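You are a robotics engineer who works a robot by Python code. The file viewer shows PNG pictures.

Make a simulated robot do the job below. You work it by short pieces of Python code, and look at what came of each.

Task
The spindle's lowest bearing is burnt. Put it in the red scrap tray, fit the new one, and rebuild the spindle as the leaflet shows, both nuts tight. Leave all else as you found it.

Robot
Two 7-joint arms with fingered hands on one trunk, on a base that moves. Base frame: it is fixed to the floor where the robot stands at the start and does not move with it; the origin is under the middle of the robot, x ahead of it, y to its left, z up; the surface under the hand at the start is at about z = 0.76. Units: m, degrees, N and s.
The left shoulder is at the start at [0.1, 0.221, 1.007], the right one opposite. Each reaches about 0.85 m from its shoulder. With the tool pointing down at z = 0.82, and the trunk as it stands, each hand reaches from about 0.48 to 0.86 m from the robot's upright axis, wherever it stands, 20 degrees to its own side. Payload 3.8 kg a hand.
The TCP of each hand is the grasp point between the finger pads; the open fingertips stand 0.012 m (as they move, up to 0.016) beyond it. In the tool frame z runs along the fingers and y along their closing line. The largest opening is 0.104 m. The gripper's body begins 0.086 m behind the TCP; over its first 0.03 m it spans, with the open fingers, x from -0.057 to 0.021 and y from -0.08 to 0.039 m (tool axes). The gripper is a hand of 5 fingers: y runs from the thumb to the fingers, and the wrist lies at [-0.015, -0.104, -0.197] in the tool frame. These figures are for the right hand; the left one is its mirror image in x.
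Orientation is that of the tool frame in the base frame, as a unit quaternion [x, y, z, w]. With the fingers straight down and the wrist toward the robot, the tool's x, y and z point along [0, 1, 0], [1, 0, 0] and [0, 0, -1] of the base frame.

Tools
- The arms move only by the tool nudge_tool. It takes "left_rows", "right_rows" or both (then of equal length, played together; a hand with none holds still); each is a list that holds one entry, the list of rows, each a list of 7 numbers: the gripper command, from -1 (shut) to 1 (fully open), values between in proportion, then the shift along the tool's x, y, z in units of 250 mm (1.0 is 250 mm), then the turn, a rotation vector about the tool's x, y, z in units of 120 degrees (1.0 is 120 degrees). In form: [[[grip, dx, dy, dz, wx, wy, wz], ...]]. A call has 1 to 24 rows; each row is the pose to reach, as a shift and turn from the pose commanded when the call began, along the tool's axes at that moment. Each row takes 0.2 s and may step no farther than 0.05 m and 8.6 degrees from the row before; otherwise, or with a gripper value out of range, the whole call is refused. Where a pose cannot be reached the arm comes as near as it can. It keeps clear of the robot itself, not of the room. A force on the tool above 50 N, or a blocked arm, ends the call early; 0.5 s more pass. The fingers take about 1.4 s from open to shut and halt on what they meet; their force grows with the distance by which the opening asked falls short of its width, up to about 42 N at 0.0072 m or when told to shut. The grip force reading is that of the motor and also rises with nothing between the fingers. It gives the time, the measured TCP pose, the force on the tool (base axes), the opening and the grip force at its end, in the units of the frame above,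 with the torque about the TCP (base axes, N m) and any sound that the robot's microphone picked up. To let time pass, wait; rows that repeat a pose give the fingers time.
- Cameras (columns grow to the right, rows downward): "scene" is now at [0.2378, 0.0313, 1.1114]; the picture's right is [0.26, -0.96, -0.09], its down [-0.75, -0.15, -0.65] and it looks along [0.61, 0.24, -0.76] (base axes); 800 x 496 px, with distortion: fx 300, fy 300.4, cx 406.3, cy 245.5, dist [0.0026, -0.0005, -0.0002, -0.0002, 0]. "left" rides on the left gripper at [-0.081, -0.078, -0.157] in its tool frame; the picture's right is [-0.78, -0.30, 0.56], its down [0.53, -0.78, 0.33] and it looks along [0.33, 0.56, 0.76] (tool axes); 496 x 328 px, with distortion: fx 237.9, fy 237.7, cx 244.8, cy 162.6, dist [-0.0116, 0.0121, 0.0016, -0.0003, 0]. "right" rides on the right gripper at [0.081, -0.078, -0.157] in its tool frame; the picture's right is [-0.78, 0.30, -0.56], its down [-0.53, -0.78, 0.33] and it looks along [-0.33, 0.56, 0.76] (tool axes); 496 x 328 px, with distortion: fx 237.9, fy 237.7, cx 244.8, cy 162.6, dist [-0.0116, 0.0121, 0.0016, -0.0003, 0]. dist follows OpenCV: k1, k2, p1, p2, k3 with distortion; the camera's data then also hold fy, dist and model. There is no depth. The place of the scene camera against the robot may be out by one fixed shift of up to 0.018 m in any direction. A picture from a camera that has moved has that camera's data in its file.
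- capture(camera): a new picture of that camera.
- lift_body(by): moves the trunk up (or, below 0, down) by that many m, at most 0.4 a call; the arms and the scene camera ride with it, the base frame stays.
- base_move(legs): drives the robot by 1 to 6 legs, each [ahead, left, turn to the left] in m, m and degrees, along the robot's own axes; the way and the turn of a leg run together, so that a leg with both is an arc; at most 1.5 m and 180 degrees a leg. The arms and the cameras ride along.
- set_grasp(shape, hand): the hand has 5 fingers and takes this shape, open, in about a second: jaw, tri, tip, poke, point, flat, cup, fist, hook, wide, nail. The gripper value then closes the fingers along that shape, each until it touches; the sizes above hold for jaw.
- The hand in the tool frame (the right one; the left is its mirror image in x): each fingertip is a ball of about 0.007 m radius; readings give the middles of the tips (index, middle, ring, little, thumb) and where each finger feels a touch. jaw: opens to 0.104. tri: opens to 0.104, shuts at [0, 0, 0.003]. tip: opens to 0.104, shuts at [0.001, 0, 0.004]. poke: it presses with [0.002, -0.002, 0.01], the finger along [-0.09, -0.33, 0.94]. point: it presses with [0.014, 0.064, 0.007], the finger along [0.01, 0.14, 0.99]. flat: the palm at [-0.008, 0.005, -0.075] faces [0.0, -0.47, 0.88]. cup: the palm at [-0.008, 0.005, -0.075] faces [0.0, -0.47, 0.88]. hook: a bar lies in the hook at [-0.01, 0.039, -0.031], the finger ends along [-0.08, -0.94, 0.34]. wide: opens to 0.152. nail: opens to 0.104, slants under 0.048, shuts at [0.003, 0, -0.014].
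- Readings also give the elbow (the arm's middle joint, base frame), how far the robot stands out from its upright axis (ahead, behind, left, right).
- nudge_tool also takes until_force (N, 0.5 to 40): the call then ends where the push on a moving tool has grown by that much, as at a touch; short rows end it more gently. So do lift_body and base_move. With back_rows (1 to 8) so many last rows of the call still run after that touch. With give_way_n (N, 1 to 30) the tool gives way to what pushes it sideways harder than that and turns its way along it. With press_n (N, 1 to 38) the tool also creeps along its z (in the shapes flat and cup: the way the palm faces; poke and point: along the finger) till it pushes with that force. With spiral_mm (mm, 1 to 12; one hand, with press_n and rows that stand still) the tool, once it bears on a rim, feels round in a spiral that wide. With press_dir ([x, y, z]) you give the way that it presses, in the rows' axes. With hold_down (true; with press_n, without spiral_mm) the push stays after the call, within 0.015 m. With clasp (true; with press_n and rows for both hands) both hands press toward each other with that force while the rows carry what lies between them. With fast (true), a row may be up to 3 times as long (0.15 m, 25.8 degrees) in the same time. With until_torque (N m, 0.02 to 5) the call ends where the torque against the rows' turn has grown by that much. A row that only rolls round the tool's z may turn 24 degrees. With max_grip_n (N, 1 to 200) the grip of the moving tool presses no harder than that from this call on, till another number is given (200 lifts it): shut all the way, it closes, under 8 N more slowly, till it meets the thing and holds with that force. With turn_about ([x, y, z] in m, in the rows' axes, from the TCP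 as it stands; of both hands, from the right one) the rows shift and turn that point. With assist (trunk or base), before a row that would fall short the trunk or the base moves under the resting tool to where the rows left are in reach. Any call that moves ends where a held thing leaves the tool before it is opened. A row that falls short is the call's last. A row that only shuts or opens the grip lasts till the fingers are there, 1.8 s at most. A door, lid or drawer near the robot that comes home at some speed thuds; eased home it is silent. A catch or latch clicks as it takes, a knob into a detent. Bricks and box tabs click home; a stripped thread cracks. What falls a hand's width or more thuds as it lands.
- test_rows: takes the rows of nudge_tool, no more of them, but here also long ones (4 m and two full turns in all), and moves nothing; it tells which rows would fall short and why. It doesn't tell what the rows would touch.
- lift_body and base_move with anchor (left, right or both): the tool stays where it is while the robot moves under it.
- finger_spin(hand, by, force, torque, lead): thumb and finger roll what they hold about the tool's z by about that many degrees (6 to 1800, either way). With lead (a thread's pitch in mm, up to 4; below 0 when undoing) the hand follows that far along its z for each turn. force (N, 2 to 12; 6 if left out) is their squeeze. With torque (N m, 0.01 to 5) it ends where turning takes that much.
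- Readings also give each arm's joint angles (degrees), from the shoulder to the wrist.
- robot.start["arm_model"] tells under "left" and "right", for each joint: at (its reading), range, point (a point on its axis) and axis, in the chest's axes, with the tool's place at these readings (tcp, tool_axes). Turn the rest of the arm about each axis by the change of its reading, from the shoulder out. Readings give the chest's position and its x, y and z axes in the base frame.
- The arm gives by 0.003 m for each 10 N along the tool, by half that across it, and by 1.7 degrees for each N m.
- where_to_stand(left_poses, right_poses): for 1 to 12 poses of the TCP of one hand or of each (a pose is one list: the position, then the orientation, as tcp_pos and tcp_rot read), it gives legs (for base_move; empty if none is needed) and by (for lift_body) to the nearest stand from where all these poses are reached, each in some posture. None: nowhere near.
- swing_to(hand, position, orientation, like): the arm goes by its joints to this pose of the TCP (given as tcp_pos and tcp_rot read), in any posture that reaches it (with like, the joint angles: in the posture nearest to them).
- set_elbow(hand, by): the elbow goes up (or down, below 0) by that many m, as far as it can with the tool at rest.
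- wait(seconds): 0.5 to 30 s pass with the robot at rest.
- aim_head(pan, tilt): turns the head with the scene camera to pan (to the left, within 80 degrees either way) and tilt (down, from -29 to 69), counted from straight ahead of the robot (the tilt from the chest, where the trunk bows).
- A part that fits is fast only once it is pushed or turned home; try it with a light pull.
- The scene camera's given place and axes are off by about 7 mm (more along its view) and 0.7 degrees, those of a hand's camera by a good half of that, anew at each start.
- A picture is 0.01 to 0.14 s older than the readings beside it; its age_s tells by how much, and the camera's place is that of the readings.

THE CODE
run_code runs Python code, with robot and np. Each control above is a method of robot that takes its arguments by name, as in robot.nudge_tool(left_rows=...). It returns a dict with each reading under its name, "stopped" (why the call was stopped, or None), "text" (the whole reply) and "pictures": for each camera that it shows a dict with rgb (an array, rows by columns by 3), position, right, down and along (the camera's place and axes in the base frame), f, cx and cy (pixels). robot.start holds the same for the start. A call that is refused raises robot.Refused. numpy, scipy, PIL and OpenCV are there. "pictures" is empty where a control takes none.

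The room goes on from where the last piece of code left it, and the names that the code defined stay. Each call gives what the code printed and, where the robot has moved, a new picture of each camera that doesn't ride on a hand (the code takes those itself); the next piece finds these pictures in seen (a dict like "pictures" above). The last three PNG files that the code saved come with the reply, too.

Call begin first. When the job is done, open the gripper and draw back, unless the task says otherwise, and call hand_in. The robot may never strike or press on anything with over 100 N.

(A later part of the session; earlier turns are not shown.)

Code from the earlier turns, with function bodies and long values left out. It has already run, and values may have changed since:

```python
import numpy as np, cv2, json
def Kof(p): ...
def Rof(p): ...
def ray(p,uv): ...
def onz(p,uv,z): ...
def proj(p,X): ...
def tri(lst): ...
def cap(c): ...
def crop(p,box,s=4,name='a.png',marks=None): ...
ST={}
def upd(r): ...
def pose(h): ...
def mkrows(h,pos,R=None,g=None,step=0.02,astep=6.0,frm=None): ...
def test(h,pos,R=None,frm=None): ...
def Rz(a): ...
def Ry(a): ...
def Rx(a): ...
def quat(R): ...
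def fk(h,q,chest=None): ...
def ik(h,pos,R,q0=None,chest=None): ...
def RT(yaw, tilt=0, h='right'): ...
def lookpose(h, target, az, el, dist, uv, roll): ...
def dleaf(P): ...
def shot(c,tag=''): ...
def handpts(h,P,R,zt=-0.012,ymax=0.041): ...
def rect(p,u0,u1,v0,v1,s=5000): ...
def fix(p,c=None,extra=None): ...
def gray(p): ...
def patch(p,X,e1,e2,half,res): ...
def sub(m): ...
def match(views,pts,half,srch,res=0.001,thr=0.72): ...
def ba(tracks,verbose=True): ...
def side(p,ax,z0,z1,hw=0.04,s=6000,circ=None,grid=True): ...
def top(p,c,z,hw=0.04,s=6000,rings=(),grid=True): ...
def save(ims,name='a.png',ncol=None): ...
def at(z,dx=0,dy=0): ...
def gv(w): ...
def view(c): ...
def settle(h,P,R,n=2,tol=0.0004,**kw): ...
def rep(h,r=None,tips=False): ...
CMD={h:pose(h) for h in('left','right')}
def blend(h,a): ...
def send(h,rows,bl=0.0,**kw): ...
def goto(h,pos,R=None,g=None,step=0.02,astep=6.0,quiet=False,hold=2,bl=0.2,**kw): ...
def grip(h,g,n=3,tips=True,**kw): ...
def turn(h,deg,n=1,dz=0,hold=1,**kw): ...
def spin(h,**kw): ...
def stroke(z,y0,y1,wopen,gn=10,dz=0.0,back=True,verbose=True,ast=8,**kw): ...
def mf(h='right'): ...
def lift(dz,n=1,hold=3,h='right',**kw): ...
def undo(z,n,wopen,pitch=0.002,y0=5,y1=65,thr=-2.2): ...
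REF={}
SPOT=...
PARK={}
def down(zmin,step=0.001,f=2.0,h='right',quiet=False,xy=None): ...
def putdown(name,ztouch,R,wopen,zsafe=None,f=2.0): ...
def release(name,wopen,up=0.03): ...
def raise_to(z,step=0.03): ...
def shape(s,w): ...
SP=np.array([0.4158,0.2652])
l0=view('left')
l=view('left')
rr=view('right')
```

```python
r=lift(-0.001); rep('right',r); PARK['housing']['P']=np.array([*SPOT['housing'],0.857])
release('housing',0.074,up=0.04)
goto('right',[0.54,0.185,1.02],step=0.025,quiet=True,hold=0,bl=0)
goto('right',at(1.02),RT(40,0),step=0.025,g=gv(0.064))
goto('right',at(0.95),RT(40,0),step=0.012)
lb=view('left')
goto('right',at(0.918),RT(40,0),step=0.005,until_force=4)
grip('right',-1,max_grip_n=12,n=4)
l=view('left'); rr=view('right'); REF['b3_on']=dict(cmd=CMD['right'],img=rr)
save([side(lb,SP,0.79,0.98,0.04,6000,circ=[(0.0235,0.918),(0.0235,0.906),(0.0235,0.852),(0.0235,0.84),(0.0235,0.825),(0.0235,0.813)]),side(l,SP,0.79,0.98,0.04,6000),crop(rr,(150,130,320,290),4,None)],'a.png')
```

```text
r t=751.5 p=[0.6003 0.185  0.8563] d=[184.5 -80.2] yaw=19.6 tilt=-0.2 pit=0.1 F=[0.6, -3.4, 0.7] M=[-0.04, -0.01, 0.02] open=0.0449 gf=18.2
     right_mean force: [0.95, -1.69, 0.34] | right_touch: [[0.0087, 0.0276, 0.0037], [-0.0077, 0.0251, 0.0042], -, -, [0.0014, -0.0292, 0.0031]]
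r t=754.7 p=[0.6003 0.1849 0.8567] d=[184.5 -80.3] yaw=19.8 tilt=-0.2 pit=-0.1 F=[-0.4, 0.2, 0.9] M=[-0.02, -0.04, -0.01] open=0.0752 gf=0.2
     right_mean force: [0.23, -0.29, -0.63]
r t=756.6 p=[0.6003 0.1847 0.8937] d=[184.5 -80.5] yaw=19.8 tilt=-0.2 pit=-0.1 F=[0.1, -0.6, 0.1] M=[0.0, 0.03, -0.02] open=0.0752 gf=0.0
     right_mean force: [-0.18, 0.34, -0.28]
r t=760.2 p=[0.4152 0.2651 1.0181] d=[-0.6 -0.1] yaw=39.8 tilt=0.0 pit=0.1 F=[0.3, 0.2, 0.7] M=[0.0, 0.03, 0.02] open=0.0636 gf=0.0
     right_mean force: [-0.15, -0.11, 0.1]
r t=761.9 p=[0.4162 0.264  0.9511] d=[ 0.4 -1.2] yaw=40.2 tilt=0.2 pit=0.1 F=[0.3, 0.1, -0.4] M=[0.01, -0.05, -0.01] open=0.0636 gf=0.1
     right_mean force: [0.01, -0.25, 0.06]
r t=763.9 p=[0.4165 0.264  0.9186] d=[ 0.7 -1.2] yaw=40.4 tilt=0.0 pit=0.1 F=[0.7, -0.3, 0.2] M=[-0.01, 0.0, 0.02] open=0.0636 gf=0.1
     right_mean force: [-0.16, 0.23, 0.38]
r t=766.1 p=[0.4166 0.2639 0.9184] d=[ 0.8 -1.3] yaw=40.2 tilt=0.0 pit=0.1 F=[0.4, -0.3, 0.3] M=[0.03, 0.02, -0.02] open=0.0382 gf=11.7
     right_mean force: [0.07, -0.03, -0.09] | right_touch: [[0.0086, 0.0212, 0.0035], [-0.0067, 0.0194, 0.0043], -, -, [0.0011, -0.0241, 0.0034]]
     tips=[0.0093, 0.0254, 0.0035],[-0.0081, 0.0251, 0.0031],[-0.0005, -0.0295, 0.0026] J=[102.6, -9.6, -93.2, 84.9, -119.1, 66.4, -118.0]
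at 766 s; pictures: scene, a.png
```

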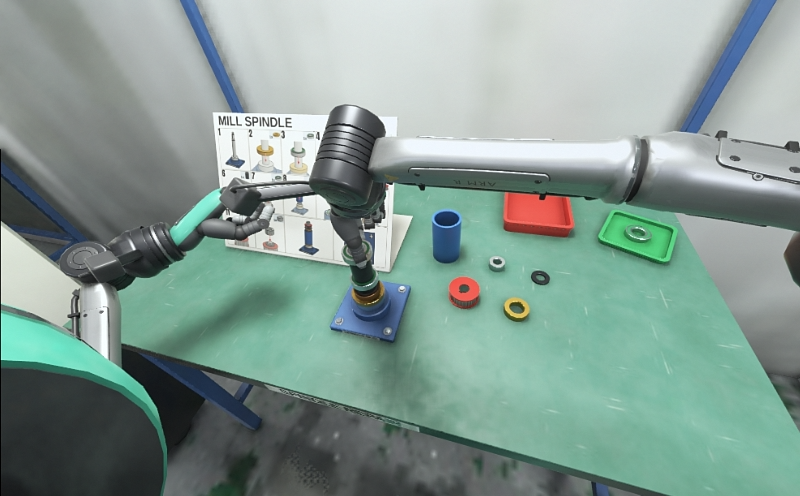

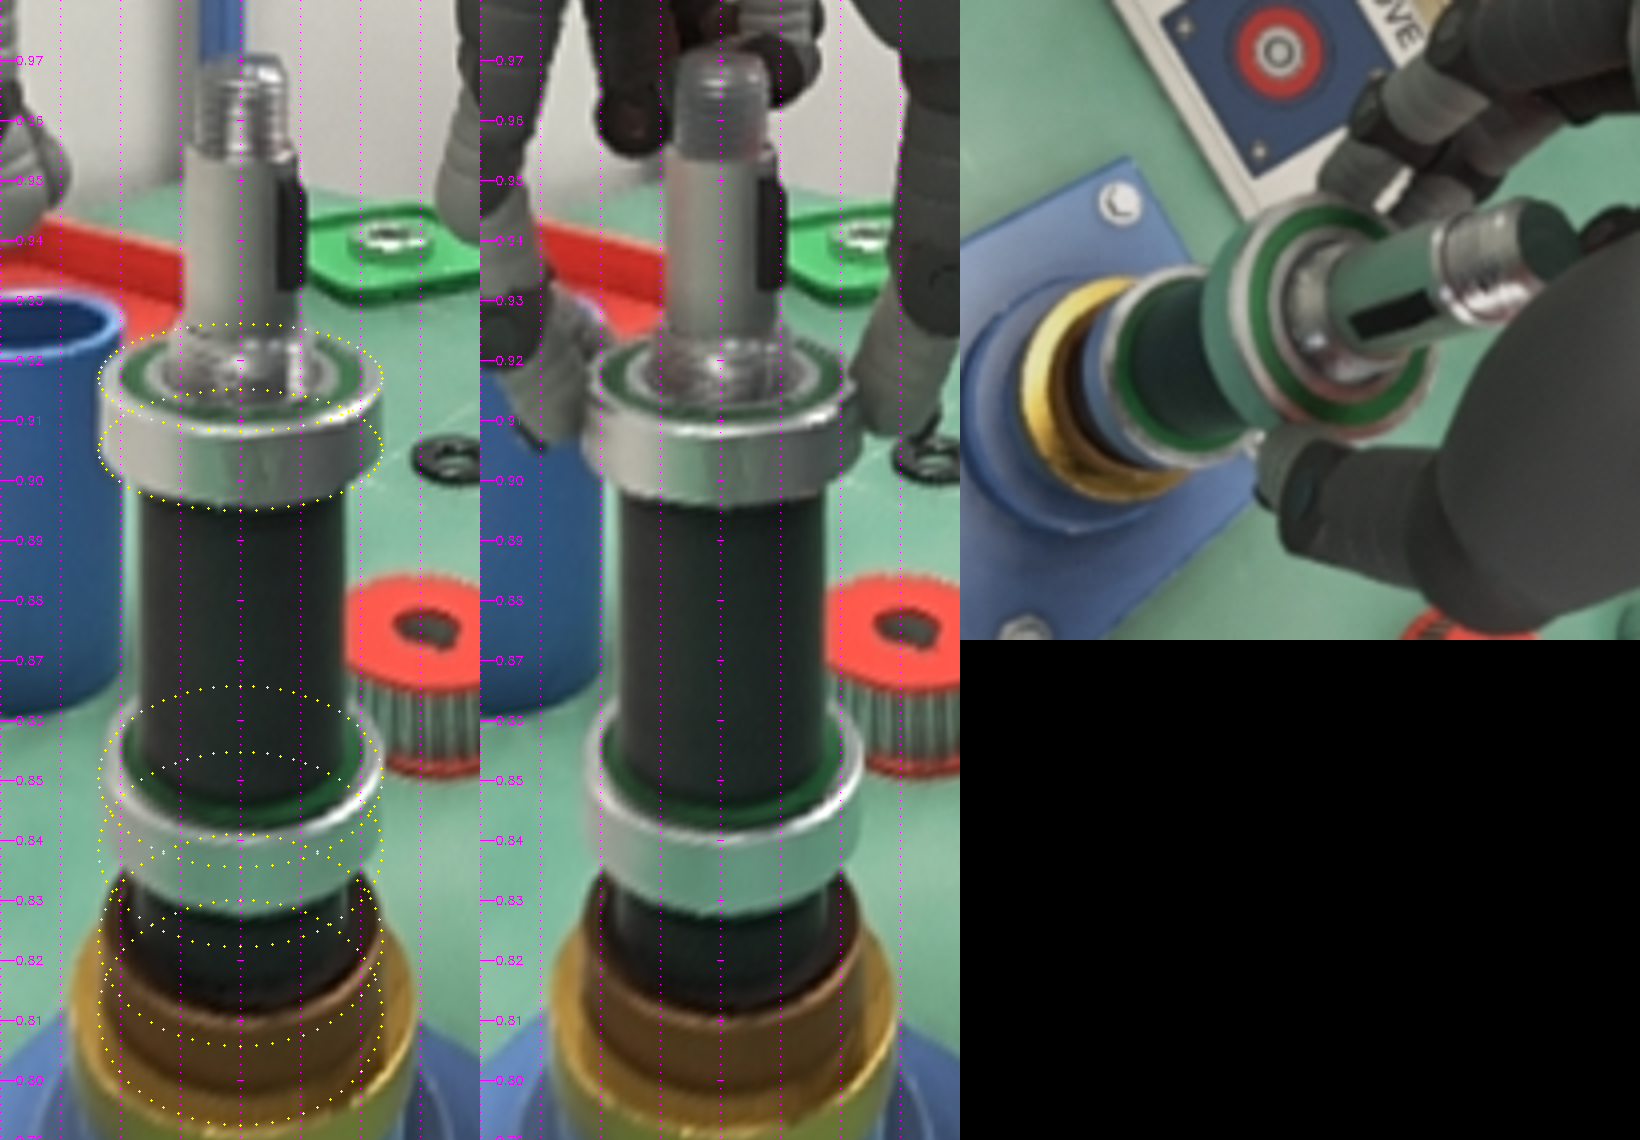

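```python
r=lift(0.008,n=4,until_force=6); rep('right',r)
if not r['stopped']:
    r=goto('right',at(0.995),step=0.004,until_force=5)
l=view('left'); REF['b3']=view('right')
if not r['stopped']:
    raise_to(1.02,0.01)
    SPOT['b3']=(0.41,0.035)
    r=putdown('b3',0.773,RT(10,0),0.06,f=2.5)
save([side(l,SP,0.85,1.02,0.05,4000),crop(PARK['b3']['held'],(170,130,320,280),4,None)],'a.png')
```

```text
r t=767.7 p=[0.4157 0.2649 0.9258] d=[-0.1 -0.3] yaw=40.2 tilt=0.0 pit=0.1 F=[2.3, 0.2, -2.0] M=[0.01, -0.02, 0.01] open=0.0382 gf=12.0
     right_mean force: [1.78, 0.99, -1.75] | right_touch: [[0.0072, 0.0217, 0.0041], [-0.0069, 0.0213, 0.0043], -, -, [0.0014, -0.0239, 0.0035]]
r t=772.1 p=[0.4154 0.2648 0.994 ] d=[-0.4 -0.4] yaw=40.2 tilt=0.2 pit=0.1 F=[-0.6, 0.0, -0.9] M=[-0.04, 0.02, 0.03] open=0.0382 gf=11.6
     right_mean force: [-0.33, -0.14, -0.97] | right_touch: [[0.0082, 0.0223, 0.0036], [-0.0074, 0.02, 0.0038], -, -, [0.0015, -0.0226, 0.0031]]
r t=782.4 p=[0.41   0.0358 0.7727] d=[  -5.8 -229.4] yaw=10.1 tilt=0.0 pit=0.0 F=[-0.4, 0.0, -0.7] M=[0.05, 0.0, 0.04] open=0.0381 gf=12.3 STOP=stopped in row 12 (right hand): the force on the tool changed by as much as was asked; the commanded pose now lies on the row's line, as far along as the tool got
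     right_touch: [[0.008, 0.0214, 0.0035], [-0.0069, 0.0201, 0.0041], -, -, [0.0012, -0.0243, 0.0027]] | stopped in row 12 (right hand): the force on the tool changed by as much as was asked; the commanded pose now lies on the row's line, as far along as the tool got
r t=783.1 p=[0.4101 0.0359 0.7728] d=[  -5.7 -229.3] yaw=10.1 tilt=0.0 pit=0.0 F=[-0.4, 0.3, -0.9] M=[-0.01, 0.03, -0.01] open=0.0381 gf=11.6
     right_mean force: [-0.15, -0.04, -0.76] | right_touch: [[0.0081, 0.021, 0.004], [-0.0071, 0.0197, 0.0038], -, -, [0.0014, -0.0241, 0.0033]]
     tips=[0.0092, 0.0256, 0.0043],[-0.0084, 0.024, 0.004],[0.0002, -0.0298, 0.0031] J=[97.6, 21.0, -115.1, 118.8, -143.9, 73.6, -75.9]
at 783 s; pictures: scene, a.png
```

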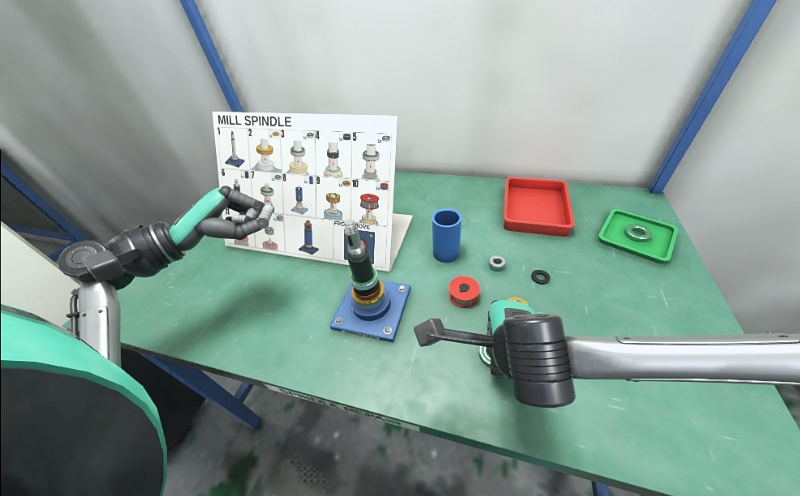

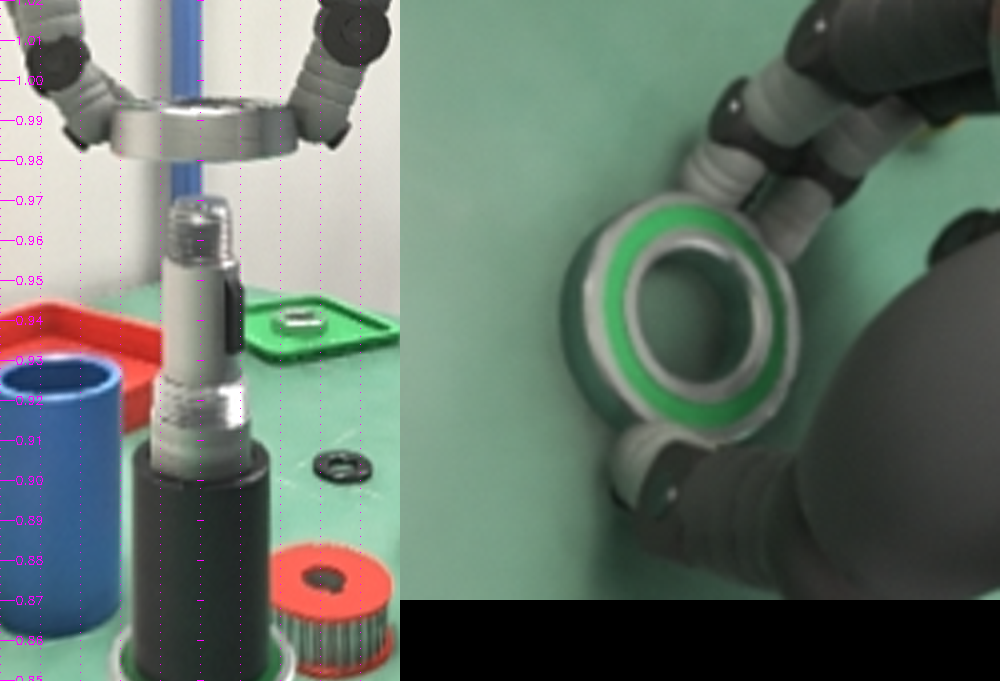

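```python
r=lift(-0.0008); rep('right',r); PARK['b3']['P']=CMD['right'][0].copy()
release('b3',0.06,up=0.035)
raise_to(1.02)
shape('tip',0.05)
RTL=RT(30,35)
def tcpfor(C,R): return np.array(C,float)-R@np.array([0,0,0.0035])
def cz(h='right'):
    P,R=CMD[h]; return P+R@np.array([0,0,0.0035])
goto('right',tcpfor(at(1.02),RTL),RTL,step=0.025)
goto('right',tcpfor(at(0.94),RTL),RTL,step=0.005,until_force=3); rep('right',tips=True)
l=view('left'); rr=view('right')
save([side(l,SP,0.85,1.05,0.07,4000),crop(rr,(100,60,340,300),4,None)],'a.png')
```

```text
r t=784.0 p=[0.4097 0.0358 0.7724] d=[  -6.1 -229.4] yaw=10.1 tilt=0.0 pit=0.0 F=[-1.1, -0.8, -0.1] M=[0.01, 0.0, -0.02] open=0.0381 gf=11.5
     right_mean force: [-0.06, 0.04, 0.15] | right_touch: [[0.0078, 0.0212, 0.005], [-0.0072, 0.02, 0.0034], -, -, [0.0006, -0.0238, 0.0028]]
r t=785.9 p=[0.4098 0.0356 0.7725] d=[  -6.  -229.6] yaw=10.1 tilt=-0.2 pit=0.1 F=[-0.3, 0.2, 1.3] M=[-0.02, -0.13, 0.0] open=0.0606 gf=0.1
     right_mean force: [-0.1, 0.02, 1.22] | right_touch: [-, [-0.0105, 0.0386, 0.0115], -, -, -]
r t=787.7 p=[0.4104 0.0334 0.8067] d=[  -5.4 -231.8] yaw=10.2 tilt=0.0 pit=0.0 F=[0.7, 0.9, 0.3] M=[0.03, 0.01, -0.03] open=0.06 gf=0.2
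     right_mean force: [0.16, -0.48, 0.16]
r t=795.1 p=[0.4163 0.2628 1.021 ] d=[ 0.5 -2.4] yaw=29.8 tilt=35.2 pit=0.1 F=[-0.2, -0.1, 0.1] M=[0.02, 0.0, -0.03] open=0.0489 gf=0.1
     right_mean force: [0.46, 0.45, 0.1]
r t=798.9 p=[0.4188 0.2635 0.9425] d=[ 3.  -1.7] yaw=29.8 tilt=35.1 pit=0.1 F=[0.0, 0.3, 0.2] M=[-0.01, 0.02, 0.01] open=0.0489 gf=0.1
     right_mean force: [0.21, 0.1, 0.0]
r t=798.9 p=[0.4188 0.2635 0.9425] d=[ 3.  -1.7] yaw=29.8 tilt=35.1 pit=0.1 F=[0.0, 0.3, 0.2] M=[-0.01, 0.02, 0.01] open=0.0489 gf=0.1
     tips=[-0.0001, 0.0314, 0.0038],[-0.009, -0.0039, -0.0471],[-0.0002, -0.0316, 0.0032] J=[94.3, 6.6, -88.9, 95.1, -118.0, 46.0, -100.2]
at 799 s; pictures: scene, a.png
```

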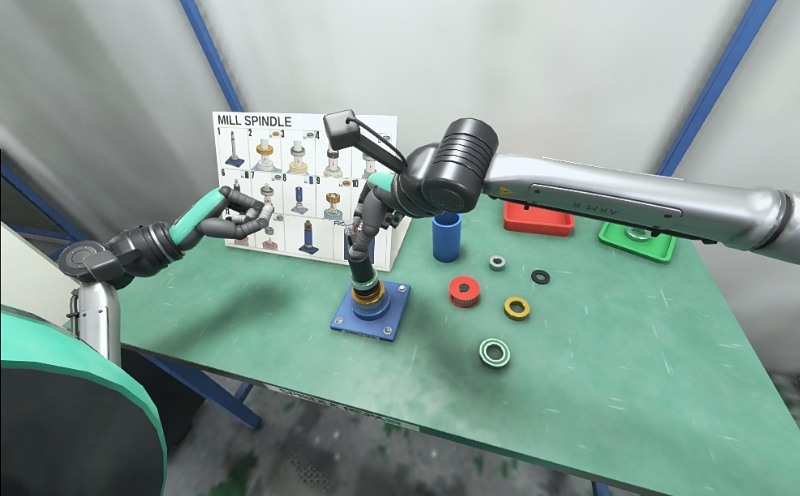

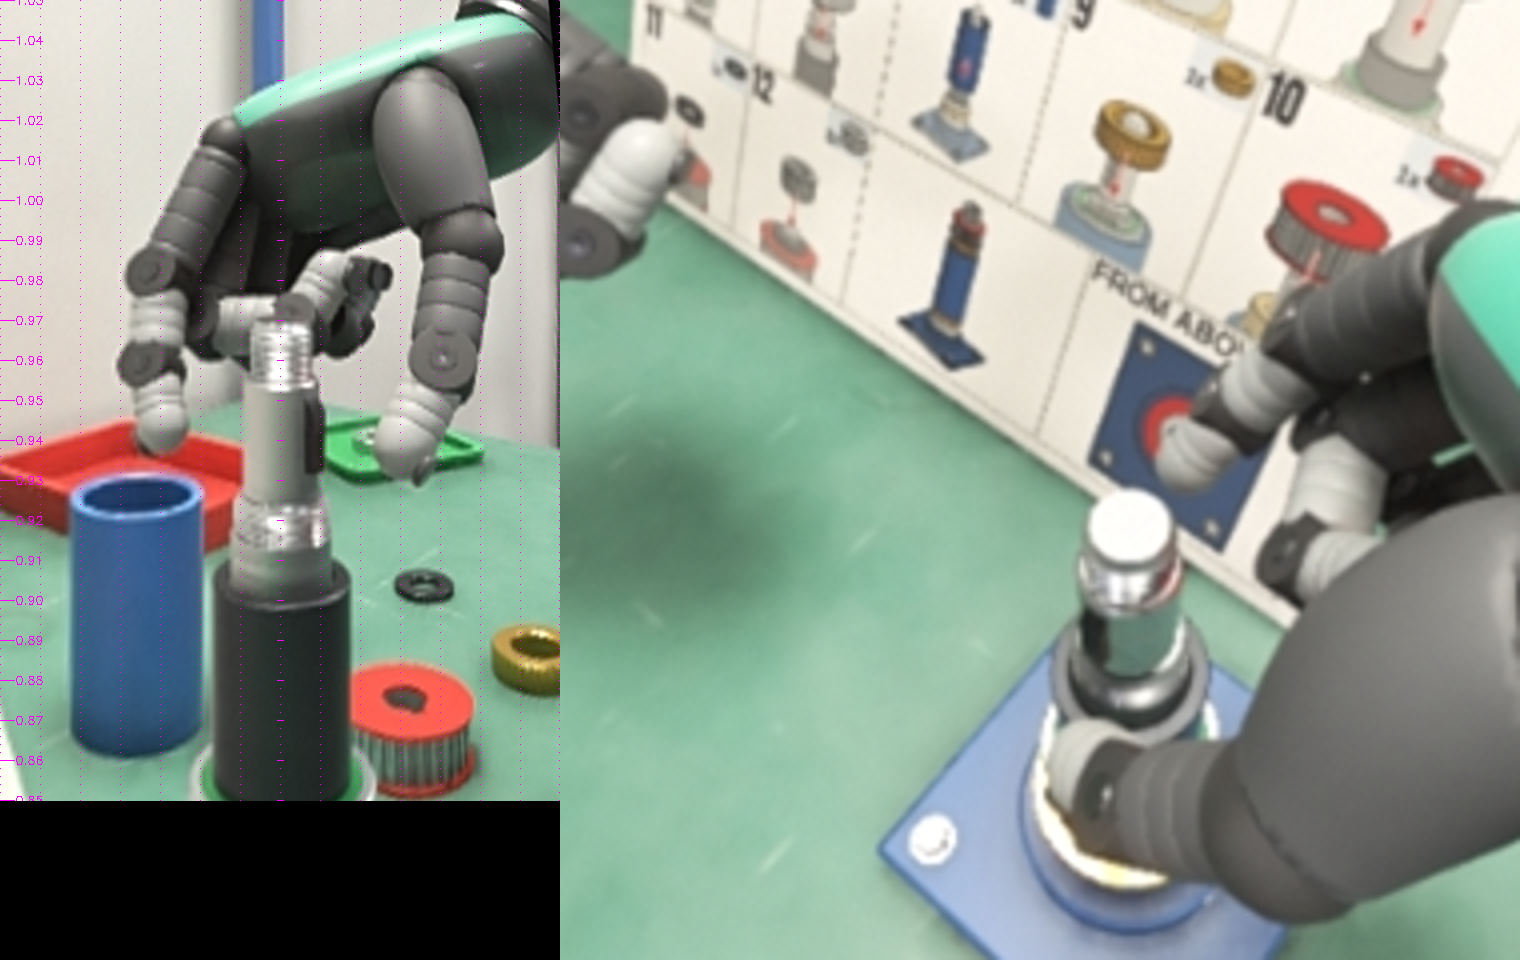

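```python
def gotoC(C,R=None,**kw):
    R=CMD['right'][1] if R is None else R
    return goto('right',tcpfor(C,R),R,**kw)
gotoC(at(0.897),RTL,step=0.005,until_force=3)
grip('right',-1,max_grip_n=10,n=4)
REF['long_on']=dict(cmd=CMD['right'],img=view('right'))
for k in range(2):
    r=lift(0.01,n=4,until_force=6); rep('right',r)
    if r['stopped']: break
l=view('left'); rr=view('right')
save([side(l,SP,0.83,1.0,0.05,4000),crop(rr,(170,100,320,290),4,None)],'a.png')
```

```text
r t=801.3 p=[0.4177 0.2638 0.9002] d=[ 1.9 -1.4] yaw=29.8 tilt=35.1 pit=0.1 F=[-0.7, -0.2, 0.8] M=[-0.01, -0.03, -0.01] open=0.0489 gf=0.0
     right_mean force: [-0.3, 0.19, -0.22]
r t=803.2 p=[0.4177 0.2638 0.9004] d=[ 1.9 -1.4] yaw=29.7 tilt=35.0 pit=0.1 F=[-0.2, 0.2, -0.9] M=[-0.04, 0.0, -0.04] open=0.0278 gf=9.7
     right_mean force: [0.16, -0.1, 0.03] | right_touch: [[0.0009, 0.0153, 0.0038], -, -, -, [0.0006, -0.0177, 0.0026]]
     tips=[-0.0004, 0.0199, 0.0034],[-0.0087, -0.0034, -0.054],[-0.0001, -0.0232, 0.0032] J=[91.3, 6.4, -92.9, 94.1, -122.8, 42.1, -98.1]
r t=804.9 p=[0.418  0.2631 0.9101] d=[ 2.2 -2.1] yaw=29.7 tilt=35.0 pit=0.1 F=[-0.4, -0.5, -1.4] M=[-0.03, 0.0, -0.03] open=0.0278 gf=9.8
     right_mean force: [-0.67, -0.22, -1.65] | right_touch: [[0.0012, 0.016, 0.0042], -, -, -, [-0.0005, -0.0186, 0.0037]]
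r t=806.5 p=[0.4172 0.2638 0.9188] d=[ 1.4 -1.4] yaw=29.8 tilt=35.1 pit=0.1 F=[-0.5, -0.5, -1.2] M=[0.02, -0.01, 0.02] open=0.029 gf=10.4
     right_mean force: [-0.66, -0.47, -2.0] | right_touch: [[0.0012, 0.0165, 0.0042], -, -, -, [0.0, -0.0189, 0.0027]]
at 807 s; pictures: scene, a.png
```

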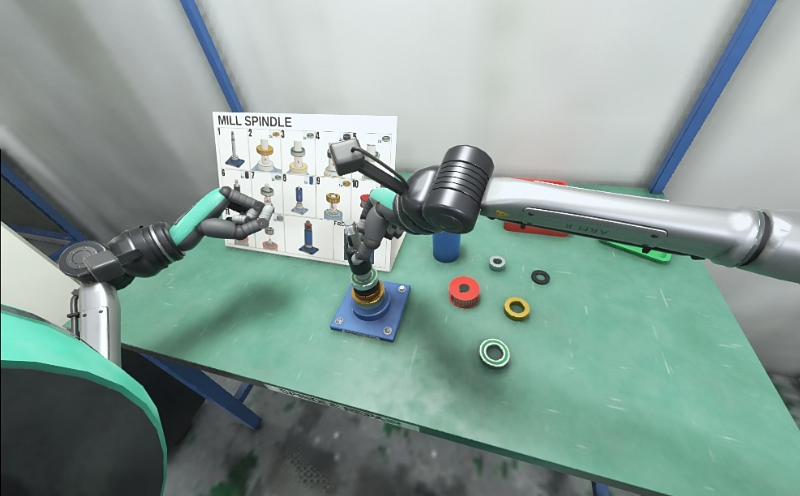

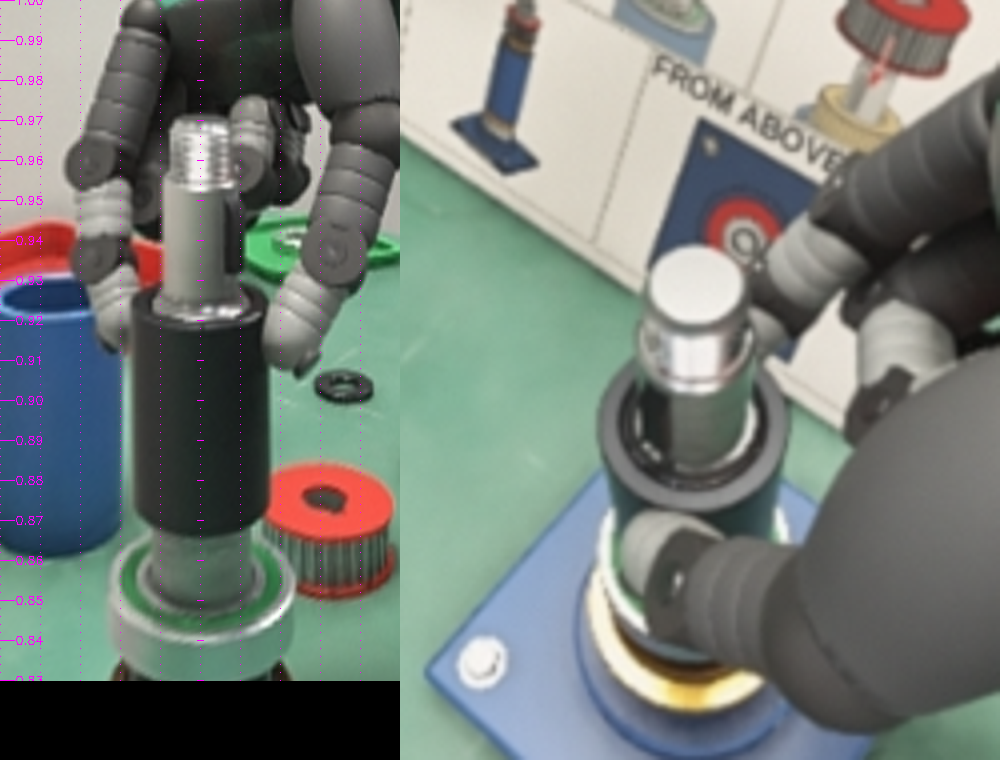

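```python
r=gotoC(at(1.025),step=0.004,until_force=5)
l=view('left'); REF['long']=view('right')
if not r['stopped']:
    raise_to(1.04,0.01)
    r=putdown('long',0.805,RT(0,35),0.05,f=2.5)
save([side(l,SP,0.93,1.06,0.05,4000),crop(REF['long'],(170,100,320,290),4,None),crop(PARK['long']['held'],(170,100,320,290),4,None)],'a.png')
```

```text
r t=812.9 p=[0.4173 0.2633 1.0288] d=[ 1.5 -1.9] yaw=29.8 tilt=35.1 pit=0.1 F=[-0.5, -0.1, -1.7] M=[0.03, 0.02, -0.02] open=0.0289 gf=10.2
     right_mean force: [0.26, -0.07, -1.07] | right_touch: [[0.0011, 0.0161, 0.0035], -, -, -, [-0.0004, -0.0179, 0.003]]
r t=824.6 p=[ 0.6096 -0.1163  0.8049] d=[ 193.8 -381.5] yaw=-0.1 tilt=35.1 pit=-0.1 F=[0.6, 0.1, -0.5] M=[0.0, 0.02, 0.02] open=0.029 gf=10.1 STOP=stopped in row 12 (right hand): the force on the tool changed by as much as was asked; the commanded pose now lies on the row's line, as far along as the tool got
     right_touch: [[0.0007, 0.0155, 0.0034], -, -, -, [0.0007, -0.0179, 0.0028]] | stopped in row 12 (right hand): the force on the tool changed by as much as was asked; the commanded pose now lies on the row's line, as far along as the tool got
r t=825.3 p=[ 0.6103 -0.1154  0.8051] d=[ 194.5 -380.6] yaw=0.0 tilt=35.2 pit=-0.1 F=[-0.8, -0.5, 0.2] M=[0.0, -0.01, -0.03] open=0.029 gf=10.3
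     right_mean force: [-0.15, -0.82, 0.37] | right_touch: [[0.0013, 0.0161, 0.0036], -, -, -, [-0.0001, -0.0179, 0.003]]
     tips=[0.0017, 0.0207, 0.004],[-0.0091, -0.0021, -0.0587],[0.0002, -0.0229, 0.003] J=[77.8, 51.2, -87.4, 91.3, -111.5, 26.9, -121.4]
at 825 s; pictures: scene, a.png
```

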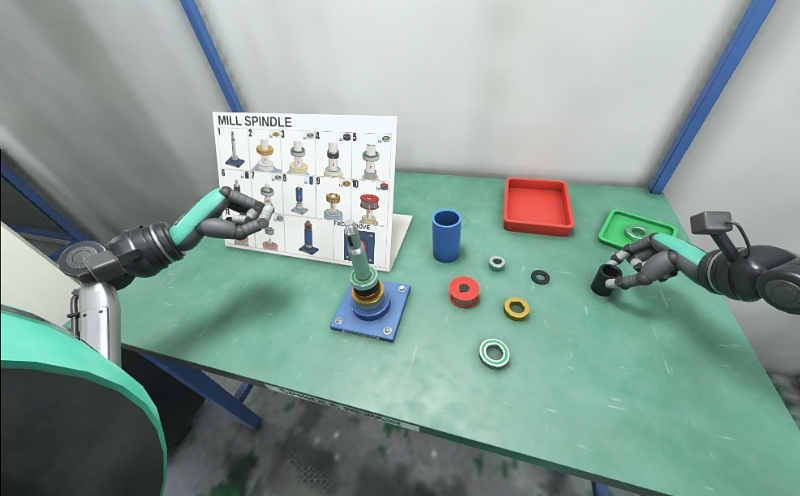

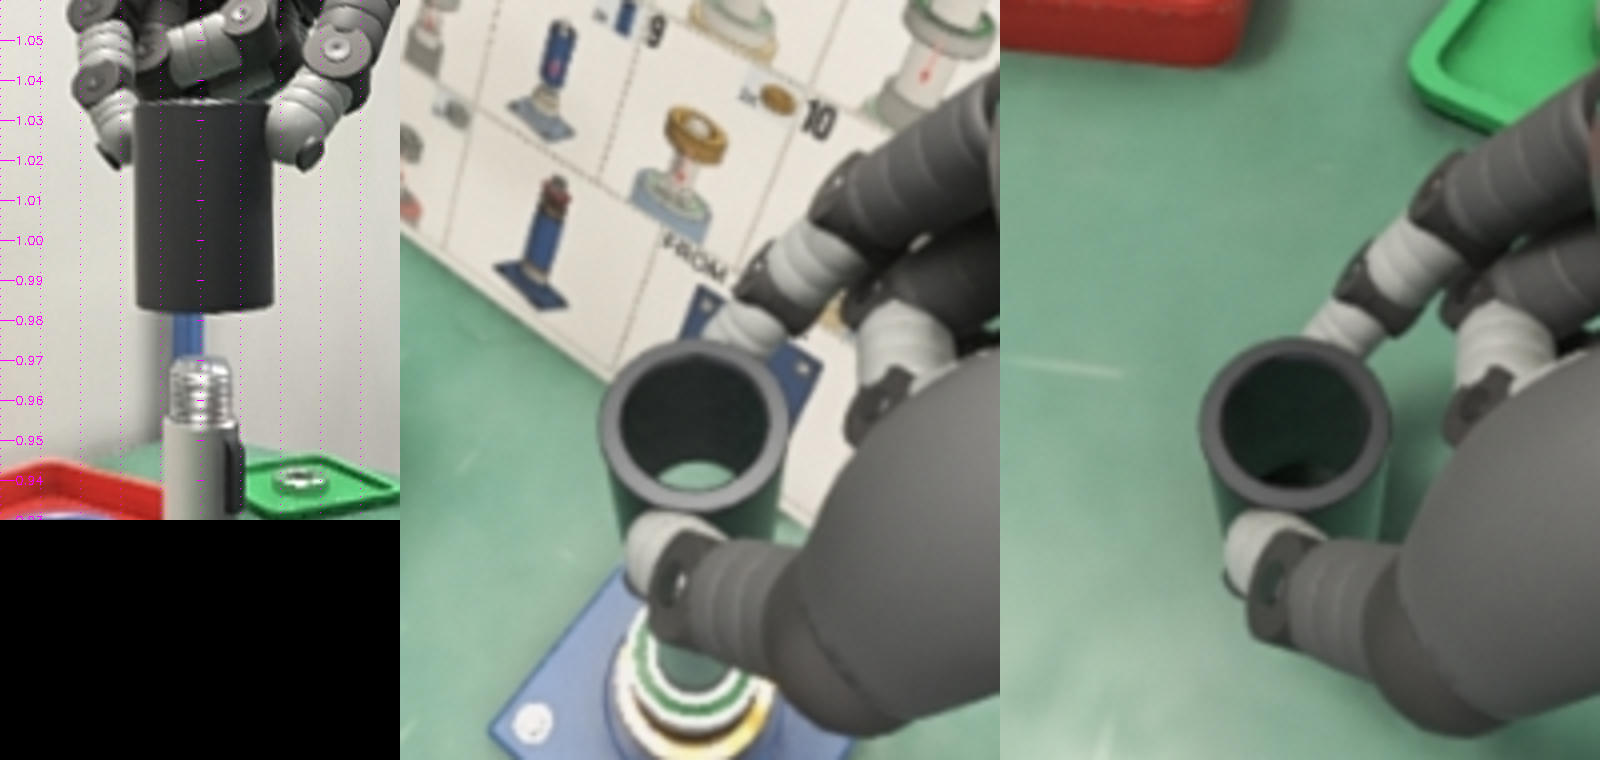

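```python
release('long',0.05,up=0.035)
raise_to(1.02)
gotoC(at(1.02),RTL,step=0.03,g=gv(0.062))
gotoC(at(0.99),RTL,step=0.01)
gotoC(at(0.8528),RTL,step=0.005,until_force=3)
grip('right',-1,max_grip_n=12,n=4)
REF['b2_on']=dict(cmd=CMD['right'],img=view('right'))
l=view('left'); rr=view('right')
save([side(l,SP,0.80,1.0,0.06,4000),crop(rr,(150,60,330,290),4,None)],'a.png')
```

```text
r t=827.2 p=[ 0.6102 -0.1152  0.8048] d=[ 194.4 -380.4] yaw=0.0 tilt=35.2 pit=-0.1 F=[-0.3, -0.1, 0.1] M=[0.01, 0.01, 0.03] open=0.0498 gf=0.1
     right_mean force: [0.15, -0.29, 0.22]
r t=829.0 p=[ 0.6086 -0.1154  0.8385] d=[ 192.8 -380.6] yaw=0.0 tilt=35.2 pit=-0.1 F=[0.2, -0.3, 1.1] M=[0.01, -0.02, 0.01] open=0.0498 gf=0.0
     right_mean force: [0.41, 0.57, -0.33]
r t=834.8 p=[0.4173 0.2669 1.0195] d=[1.5 1.7] yaw=29.6 tilt=35.0 pit=-0.2 F=[0.4, 0.0, -0.1] M=[0.02, 0.01, 0.03] open=0.0603 gf=0.0
     right_mean force: [-0.18, 0.25, 0.06]
r t=835.8 p=[0.4177 0.2665 0.9916] d=[1.9 1.3] yaw=29.7 tilt=34.9 pit=-0.1 F=[-0.2, 0.5, 0.5] M=[0.01, 0.0, 0.0] open=0.0603 gf=0.0
     right_mean force: [-0.04, 0.25, -0.51]
r t=842.4 p=[0.419  0.2637 0.8562] d=[ 3.2 -1.5] yaw=29.7 tilt=34.9 pit=-0.1 F=[-0.3, -0.1, -0.4] M=[0.02, 0.01, 0.04] open=0.0603 gf=0.1
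     right_mean force: [-0.17, -0.2, 0.53]
r t=844.5 p=[0.4187 0.2635 0.856 ] d=[ 2.9 -1.7] yaw=29.7 tilt=34.9 pit=-0.1 F=[0.8, 0.8, -0.1] M=[0.01, -0.02, -0.03] open=0.0399 gf=12.3
     right_mean force: [0.07, 0.26, -0.11] | right_touch: [[-0.0002, 0.021, 0.0034], -, -, -, [-0.0004, -0.0248, 0.0022]]
     tips=[0.0003, 0.0242, 0.0046],[-0.0077, -0.0034, -0.0566],[0.0, -0.0298, 0.0028] J=[85.9, 5.7, -94.3, 91.6, -127.9, 40.0, -98.5]
at 845 s; pictures: scene, a.png
```

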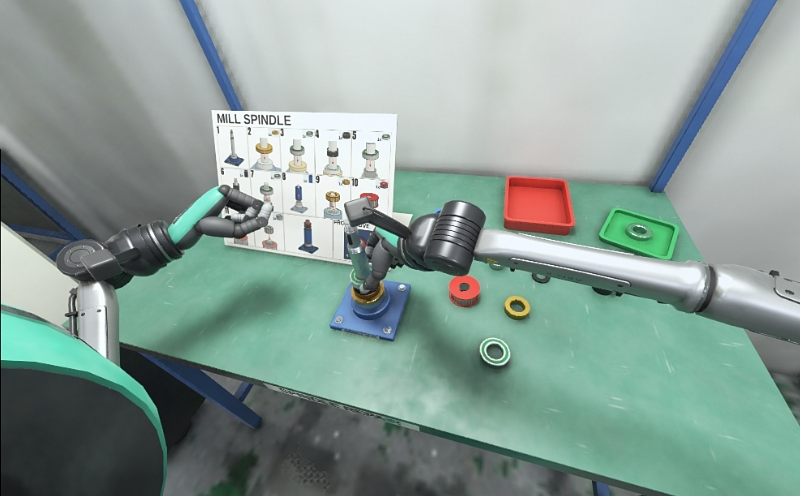

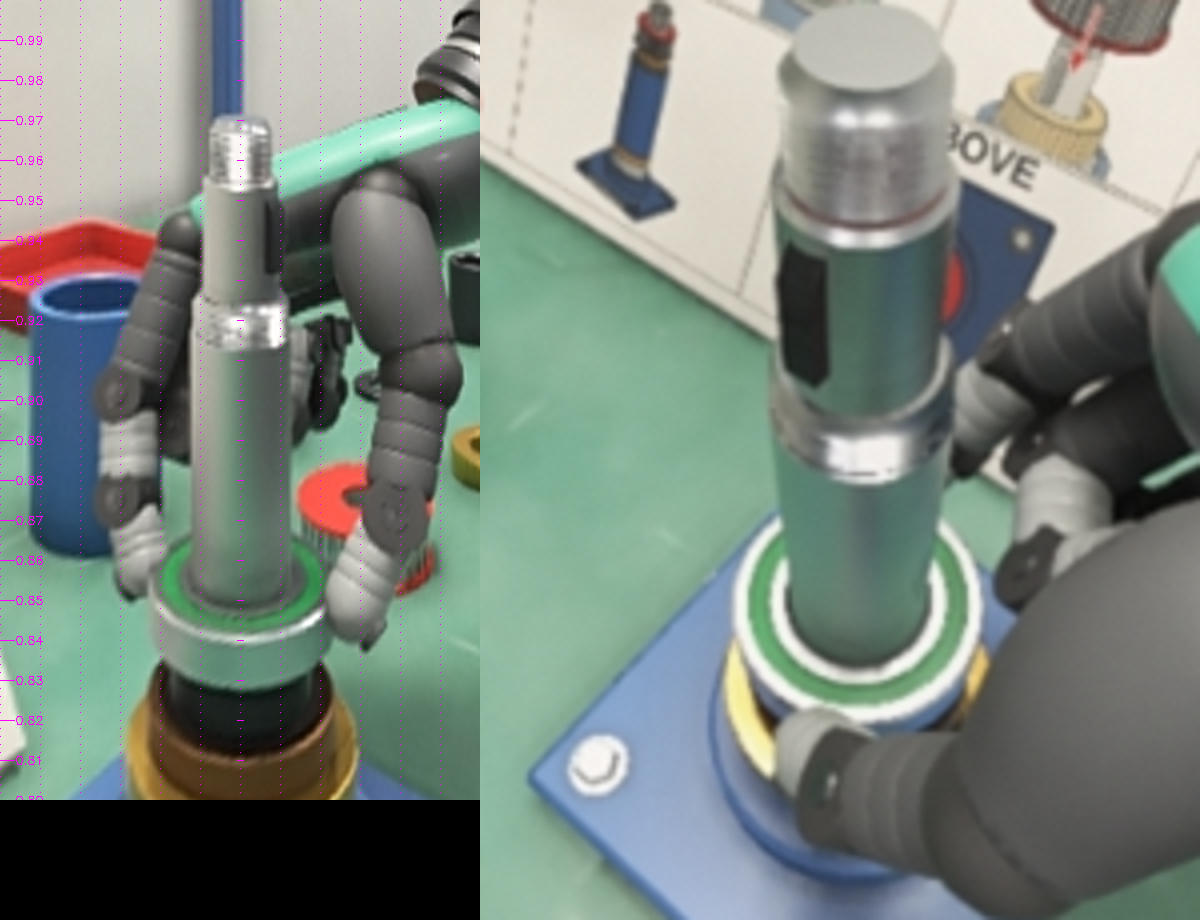

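```python
def slide(z1,dz=0.02,step=0.004,f=5,k=0.0003,dead=0.5,log=True):
    # move the TCP to height z1, yielding to side forces between the steps
    while True:
        P,R=CMD['right']; P=P.copy(); rem=z1-P[2]
        if abs(rem)<0.0006: return None
        d=np.clip(rem,-dz,dz); P[2]+=d
        r=goto('right',P,R,step=step,until_force=f,hold=3,bl=0,quiet=True)
        F=mf()
        if log: print('  z',round(P[2],4),'cmd d',np.round((cz()[:2]-SP)*1000,1),'meas',np.round((pose('right')[0]-P)*1000,1),'F',F,ST['right_moment'],ST['right_opening'])
        if r['stopped']: return r
        if np.linalg.norm(F[:2])>dead+0.2:
            Q=P.copy(); Q[:2]+=np.clip(F[:2]*k,-0.001,0.001); goto('right',Q,R,hold=0,bl=0,quiet=True)
r=slide(0.866,dz=0.01)
if r is None: r=slide(0.93)
l=view('left'); rr=view('right')
save([side(l,SP,0.80,1.0,0.06,4000),crop(rr,(150,60,330,290),4,None)],'a.png')
```

```text
z 0.8658 cmd d [0.4 0. ] meas [ 0.1  0.3 -0.9] F [ 0.14  0.89 -1.25] [-0.02, 0.0, 0.04] 0.0399
  z 0.8858 cmd d [0.5 0.3] meas [-0.2  0.2 -1.9] F [-0.61  1.45 -1.01] [0.01, -0.01, 0.0] 0.0396
  z 0.9058 cmd d [0.3 0.7] meas [ 0.2  0.2 -1.8] F [ 0.07  0.28 -0.99] [0.01, -0.01, -0.01] 0.0392
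  z 0.9258 cmd d [0.3 0.7] meas [ 0.2 -0.   0.1] F [-0.1  -0.11 -0.73] [0.01, -0.01, -0.02] 0.0392
  z 0.93 cmd d [0.3 0.7] meas [-0.7  1.4 -0.3] F [-0.18 -0.22 -1.21] [0.0, 0.0, 0.01] 0.0387
at 853 s; pictures: scene, a.png
```

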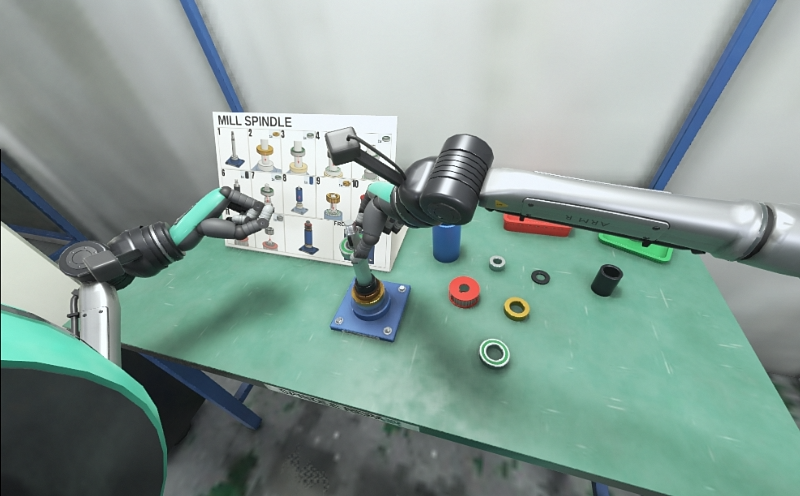

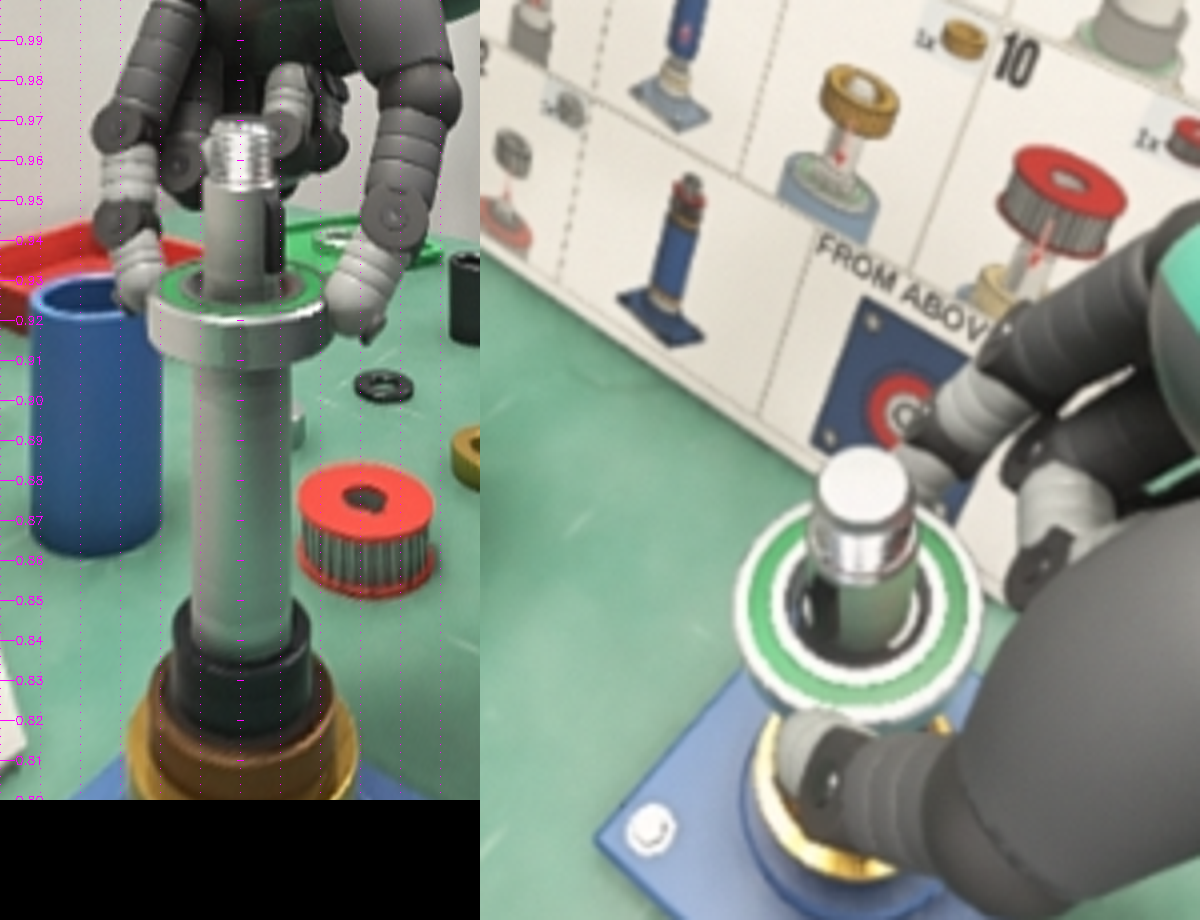

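```python
REF['b2_mid']=dict(cmd=CMD['right'],img=rr,left=l)
r=slide(0.975,dz=0.045); l0=view('left'); r0=view('right')
r=upd(robot.wait(seconds=4)); rep('right',r,True)
l=view('left'); rr=view('right')
save([side(l0,SP,0.94,1.01,0.04,6000),side(l,SP,0.94,1.01,0.04,6000),crop(r0,(200,150,300,260),4,None),crop(rr,(200,150,300,260),4,None)],'a.png')
```

```text
z 0.975 cmd d [0.3 0.7] meas [ 0.8  0.4 -1.2] F [-0.12 -0.34 -0.84] [0.02, -0.02, -0.02] 0.0387
r t=860.4 p=[0.4179 0.2646 0.9737] d=[ 2.1 -0.6] yaw=29.8 tilt=34.9 pit=-0.1 F=[0.7, -0.2, -0.8] M=[0.03, -0.02, 0.01] open=0.0387 gf=11.8
     right_mean force: [0.08, 0.01, -1.06] | right_touch: [[0.0001, 0.0212, 0.0039], -, -, -, [-0.0007, -0.0243, 0.0022]]
     tips=[-0.0002, 0.0255, 0.005],[-0.0078, -0.0031, -0.0593],[-0.001, -0.0305, 0.0033] J=[97.1, 6.2, -86.6, 95.1, -114.2, 48.5, -101.2]
at 860 s; pictures: scene, a.png
```

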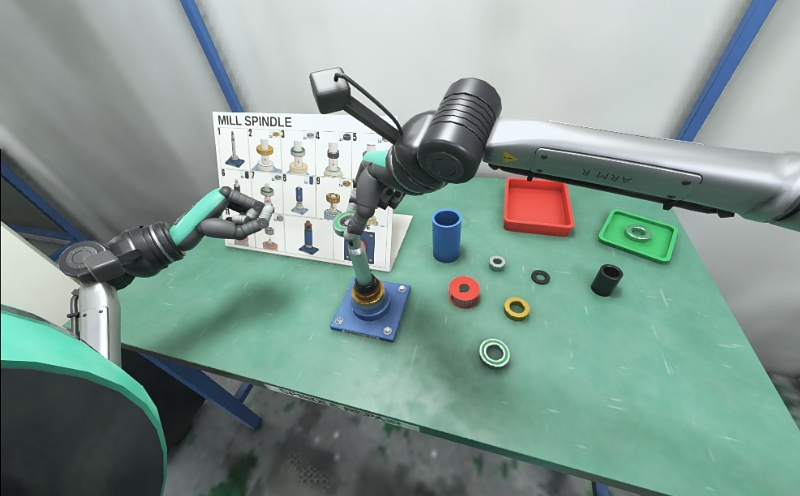

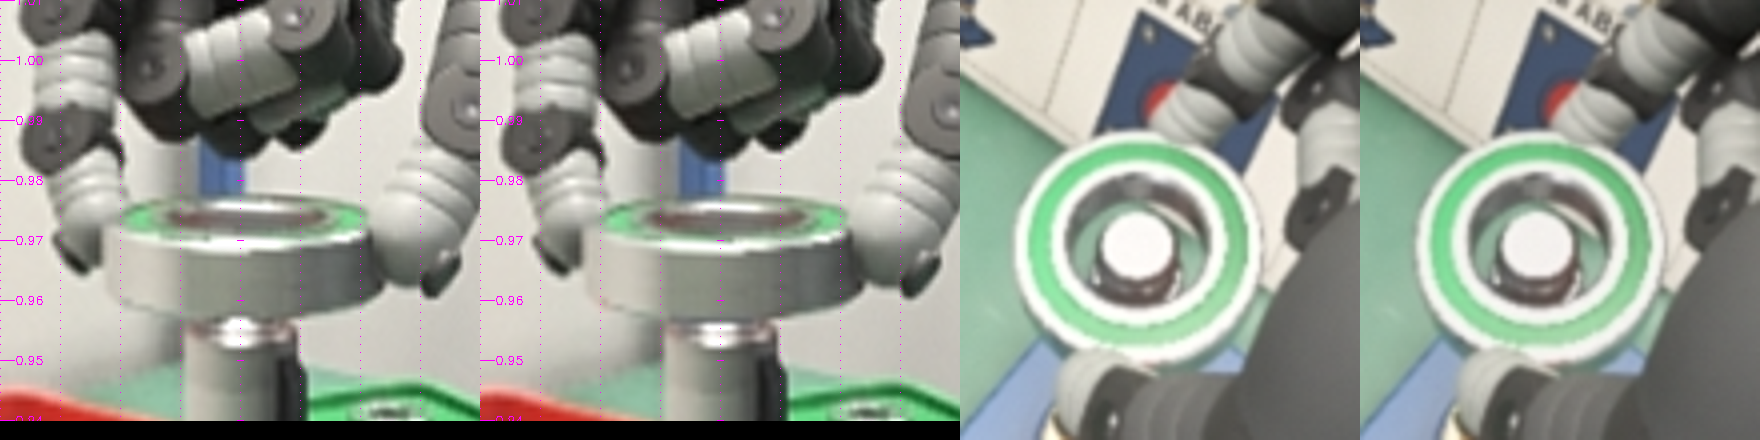

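```python
REF['b2_top']=dict(cmd=CMD['right'],img=rr,left=l)
SPOT['b2']=(0.50,-0.10); SPOT['short']=(0.405,-0.09)
raise_to(1.02,0.008); REF['b2']=view('right')
r=putdown('b2',0.774,RT(0,35),0.06,f=2.5)
save([crop(REF['b2'],(170,100,320,290),4,None),crop(PARK['b2']['held'],(170,100,320,290),4,None)],'a.png')
```

```text
r t=872.7 p=[ 0.5007 -0.0987  0.7732] d=[  84.9 -363.9] yaw=0.1 tilt=34.9 pit=0.4 F=[-0.8, 0.1, -1.4] M=[-0.02, -0.02, -0.02] open=0.0388 gf=11.7 STOP=stopped in row 12 (right hand): the force on the tool changed by as much as was asked; the commanded pose now lies on the row's line, as far along as the tool got
     right_touch: [[0.0003, 0.0207, 0.0042], -, -, -, [-0.0007, -0.0231, 0.0029]] | stopped in row 12 (right hand): the force on the tool changed by as much as was asked; the commanded pose now lies on the row's line, as far along as the tool got
r t=873.4 p=[ 0.5007 -0.0988  0.7732] d=[  84.9 -364. ] yaw=0.1 tilt=34.9 pit=0.4 F=[0.6, -0.1, -0.2] M=[0.0, -0.04, 0.0] open=0.0388 gf=11.9
     right_mean force: [-0.22, 0.09, -1.32] | right_touch: [[0.0003, 0.0207, 0.0042], -, -, -, [-0.0011, -0.0242, 0.0015]]
     tips=[-0.0002, 0.0255, 0.005],[-0.0078, -0.0031, -0.0593],[-0.001, -0.0305, 0.0033] J=[69.0, 61.8, -89.3, 113.6, -145.9, 27.7, -90.5]
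at 873 s; pictures: scene, a.png
```

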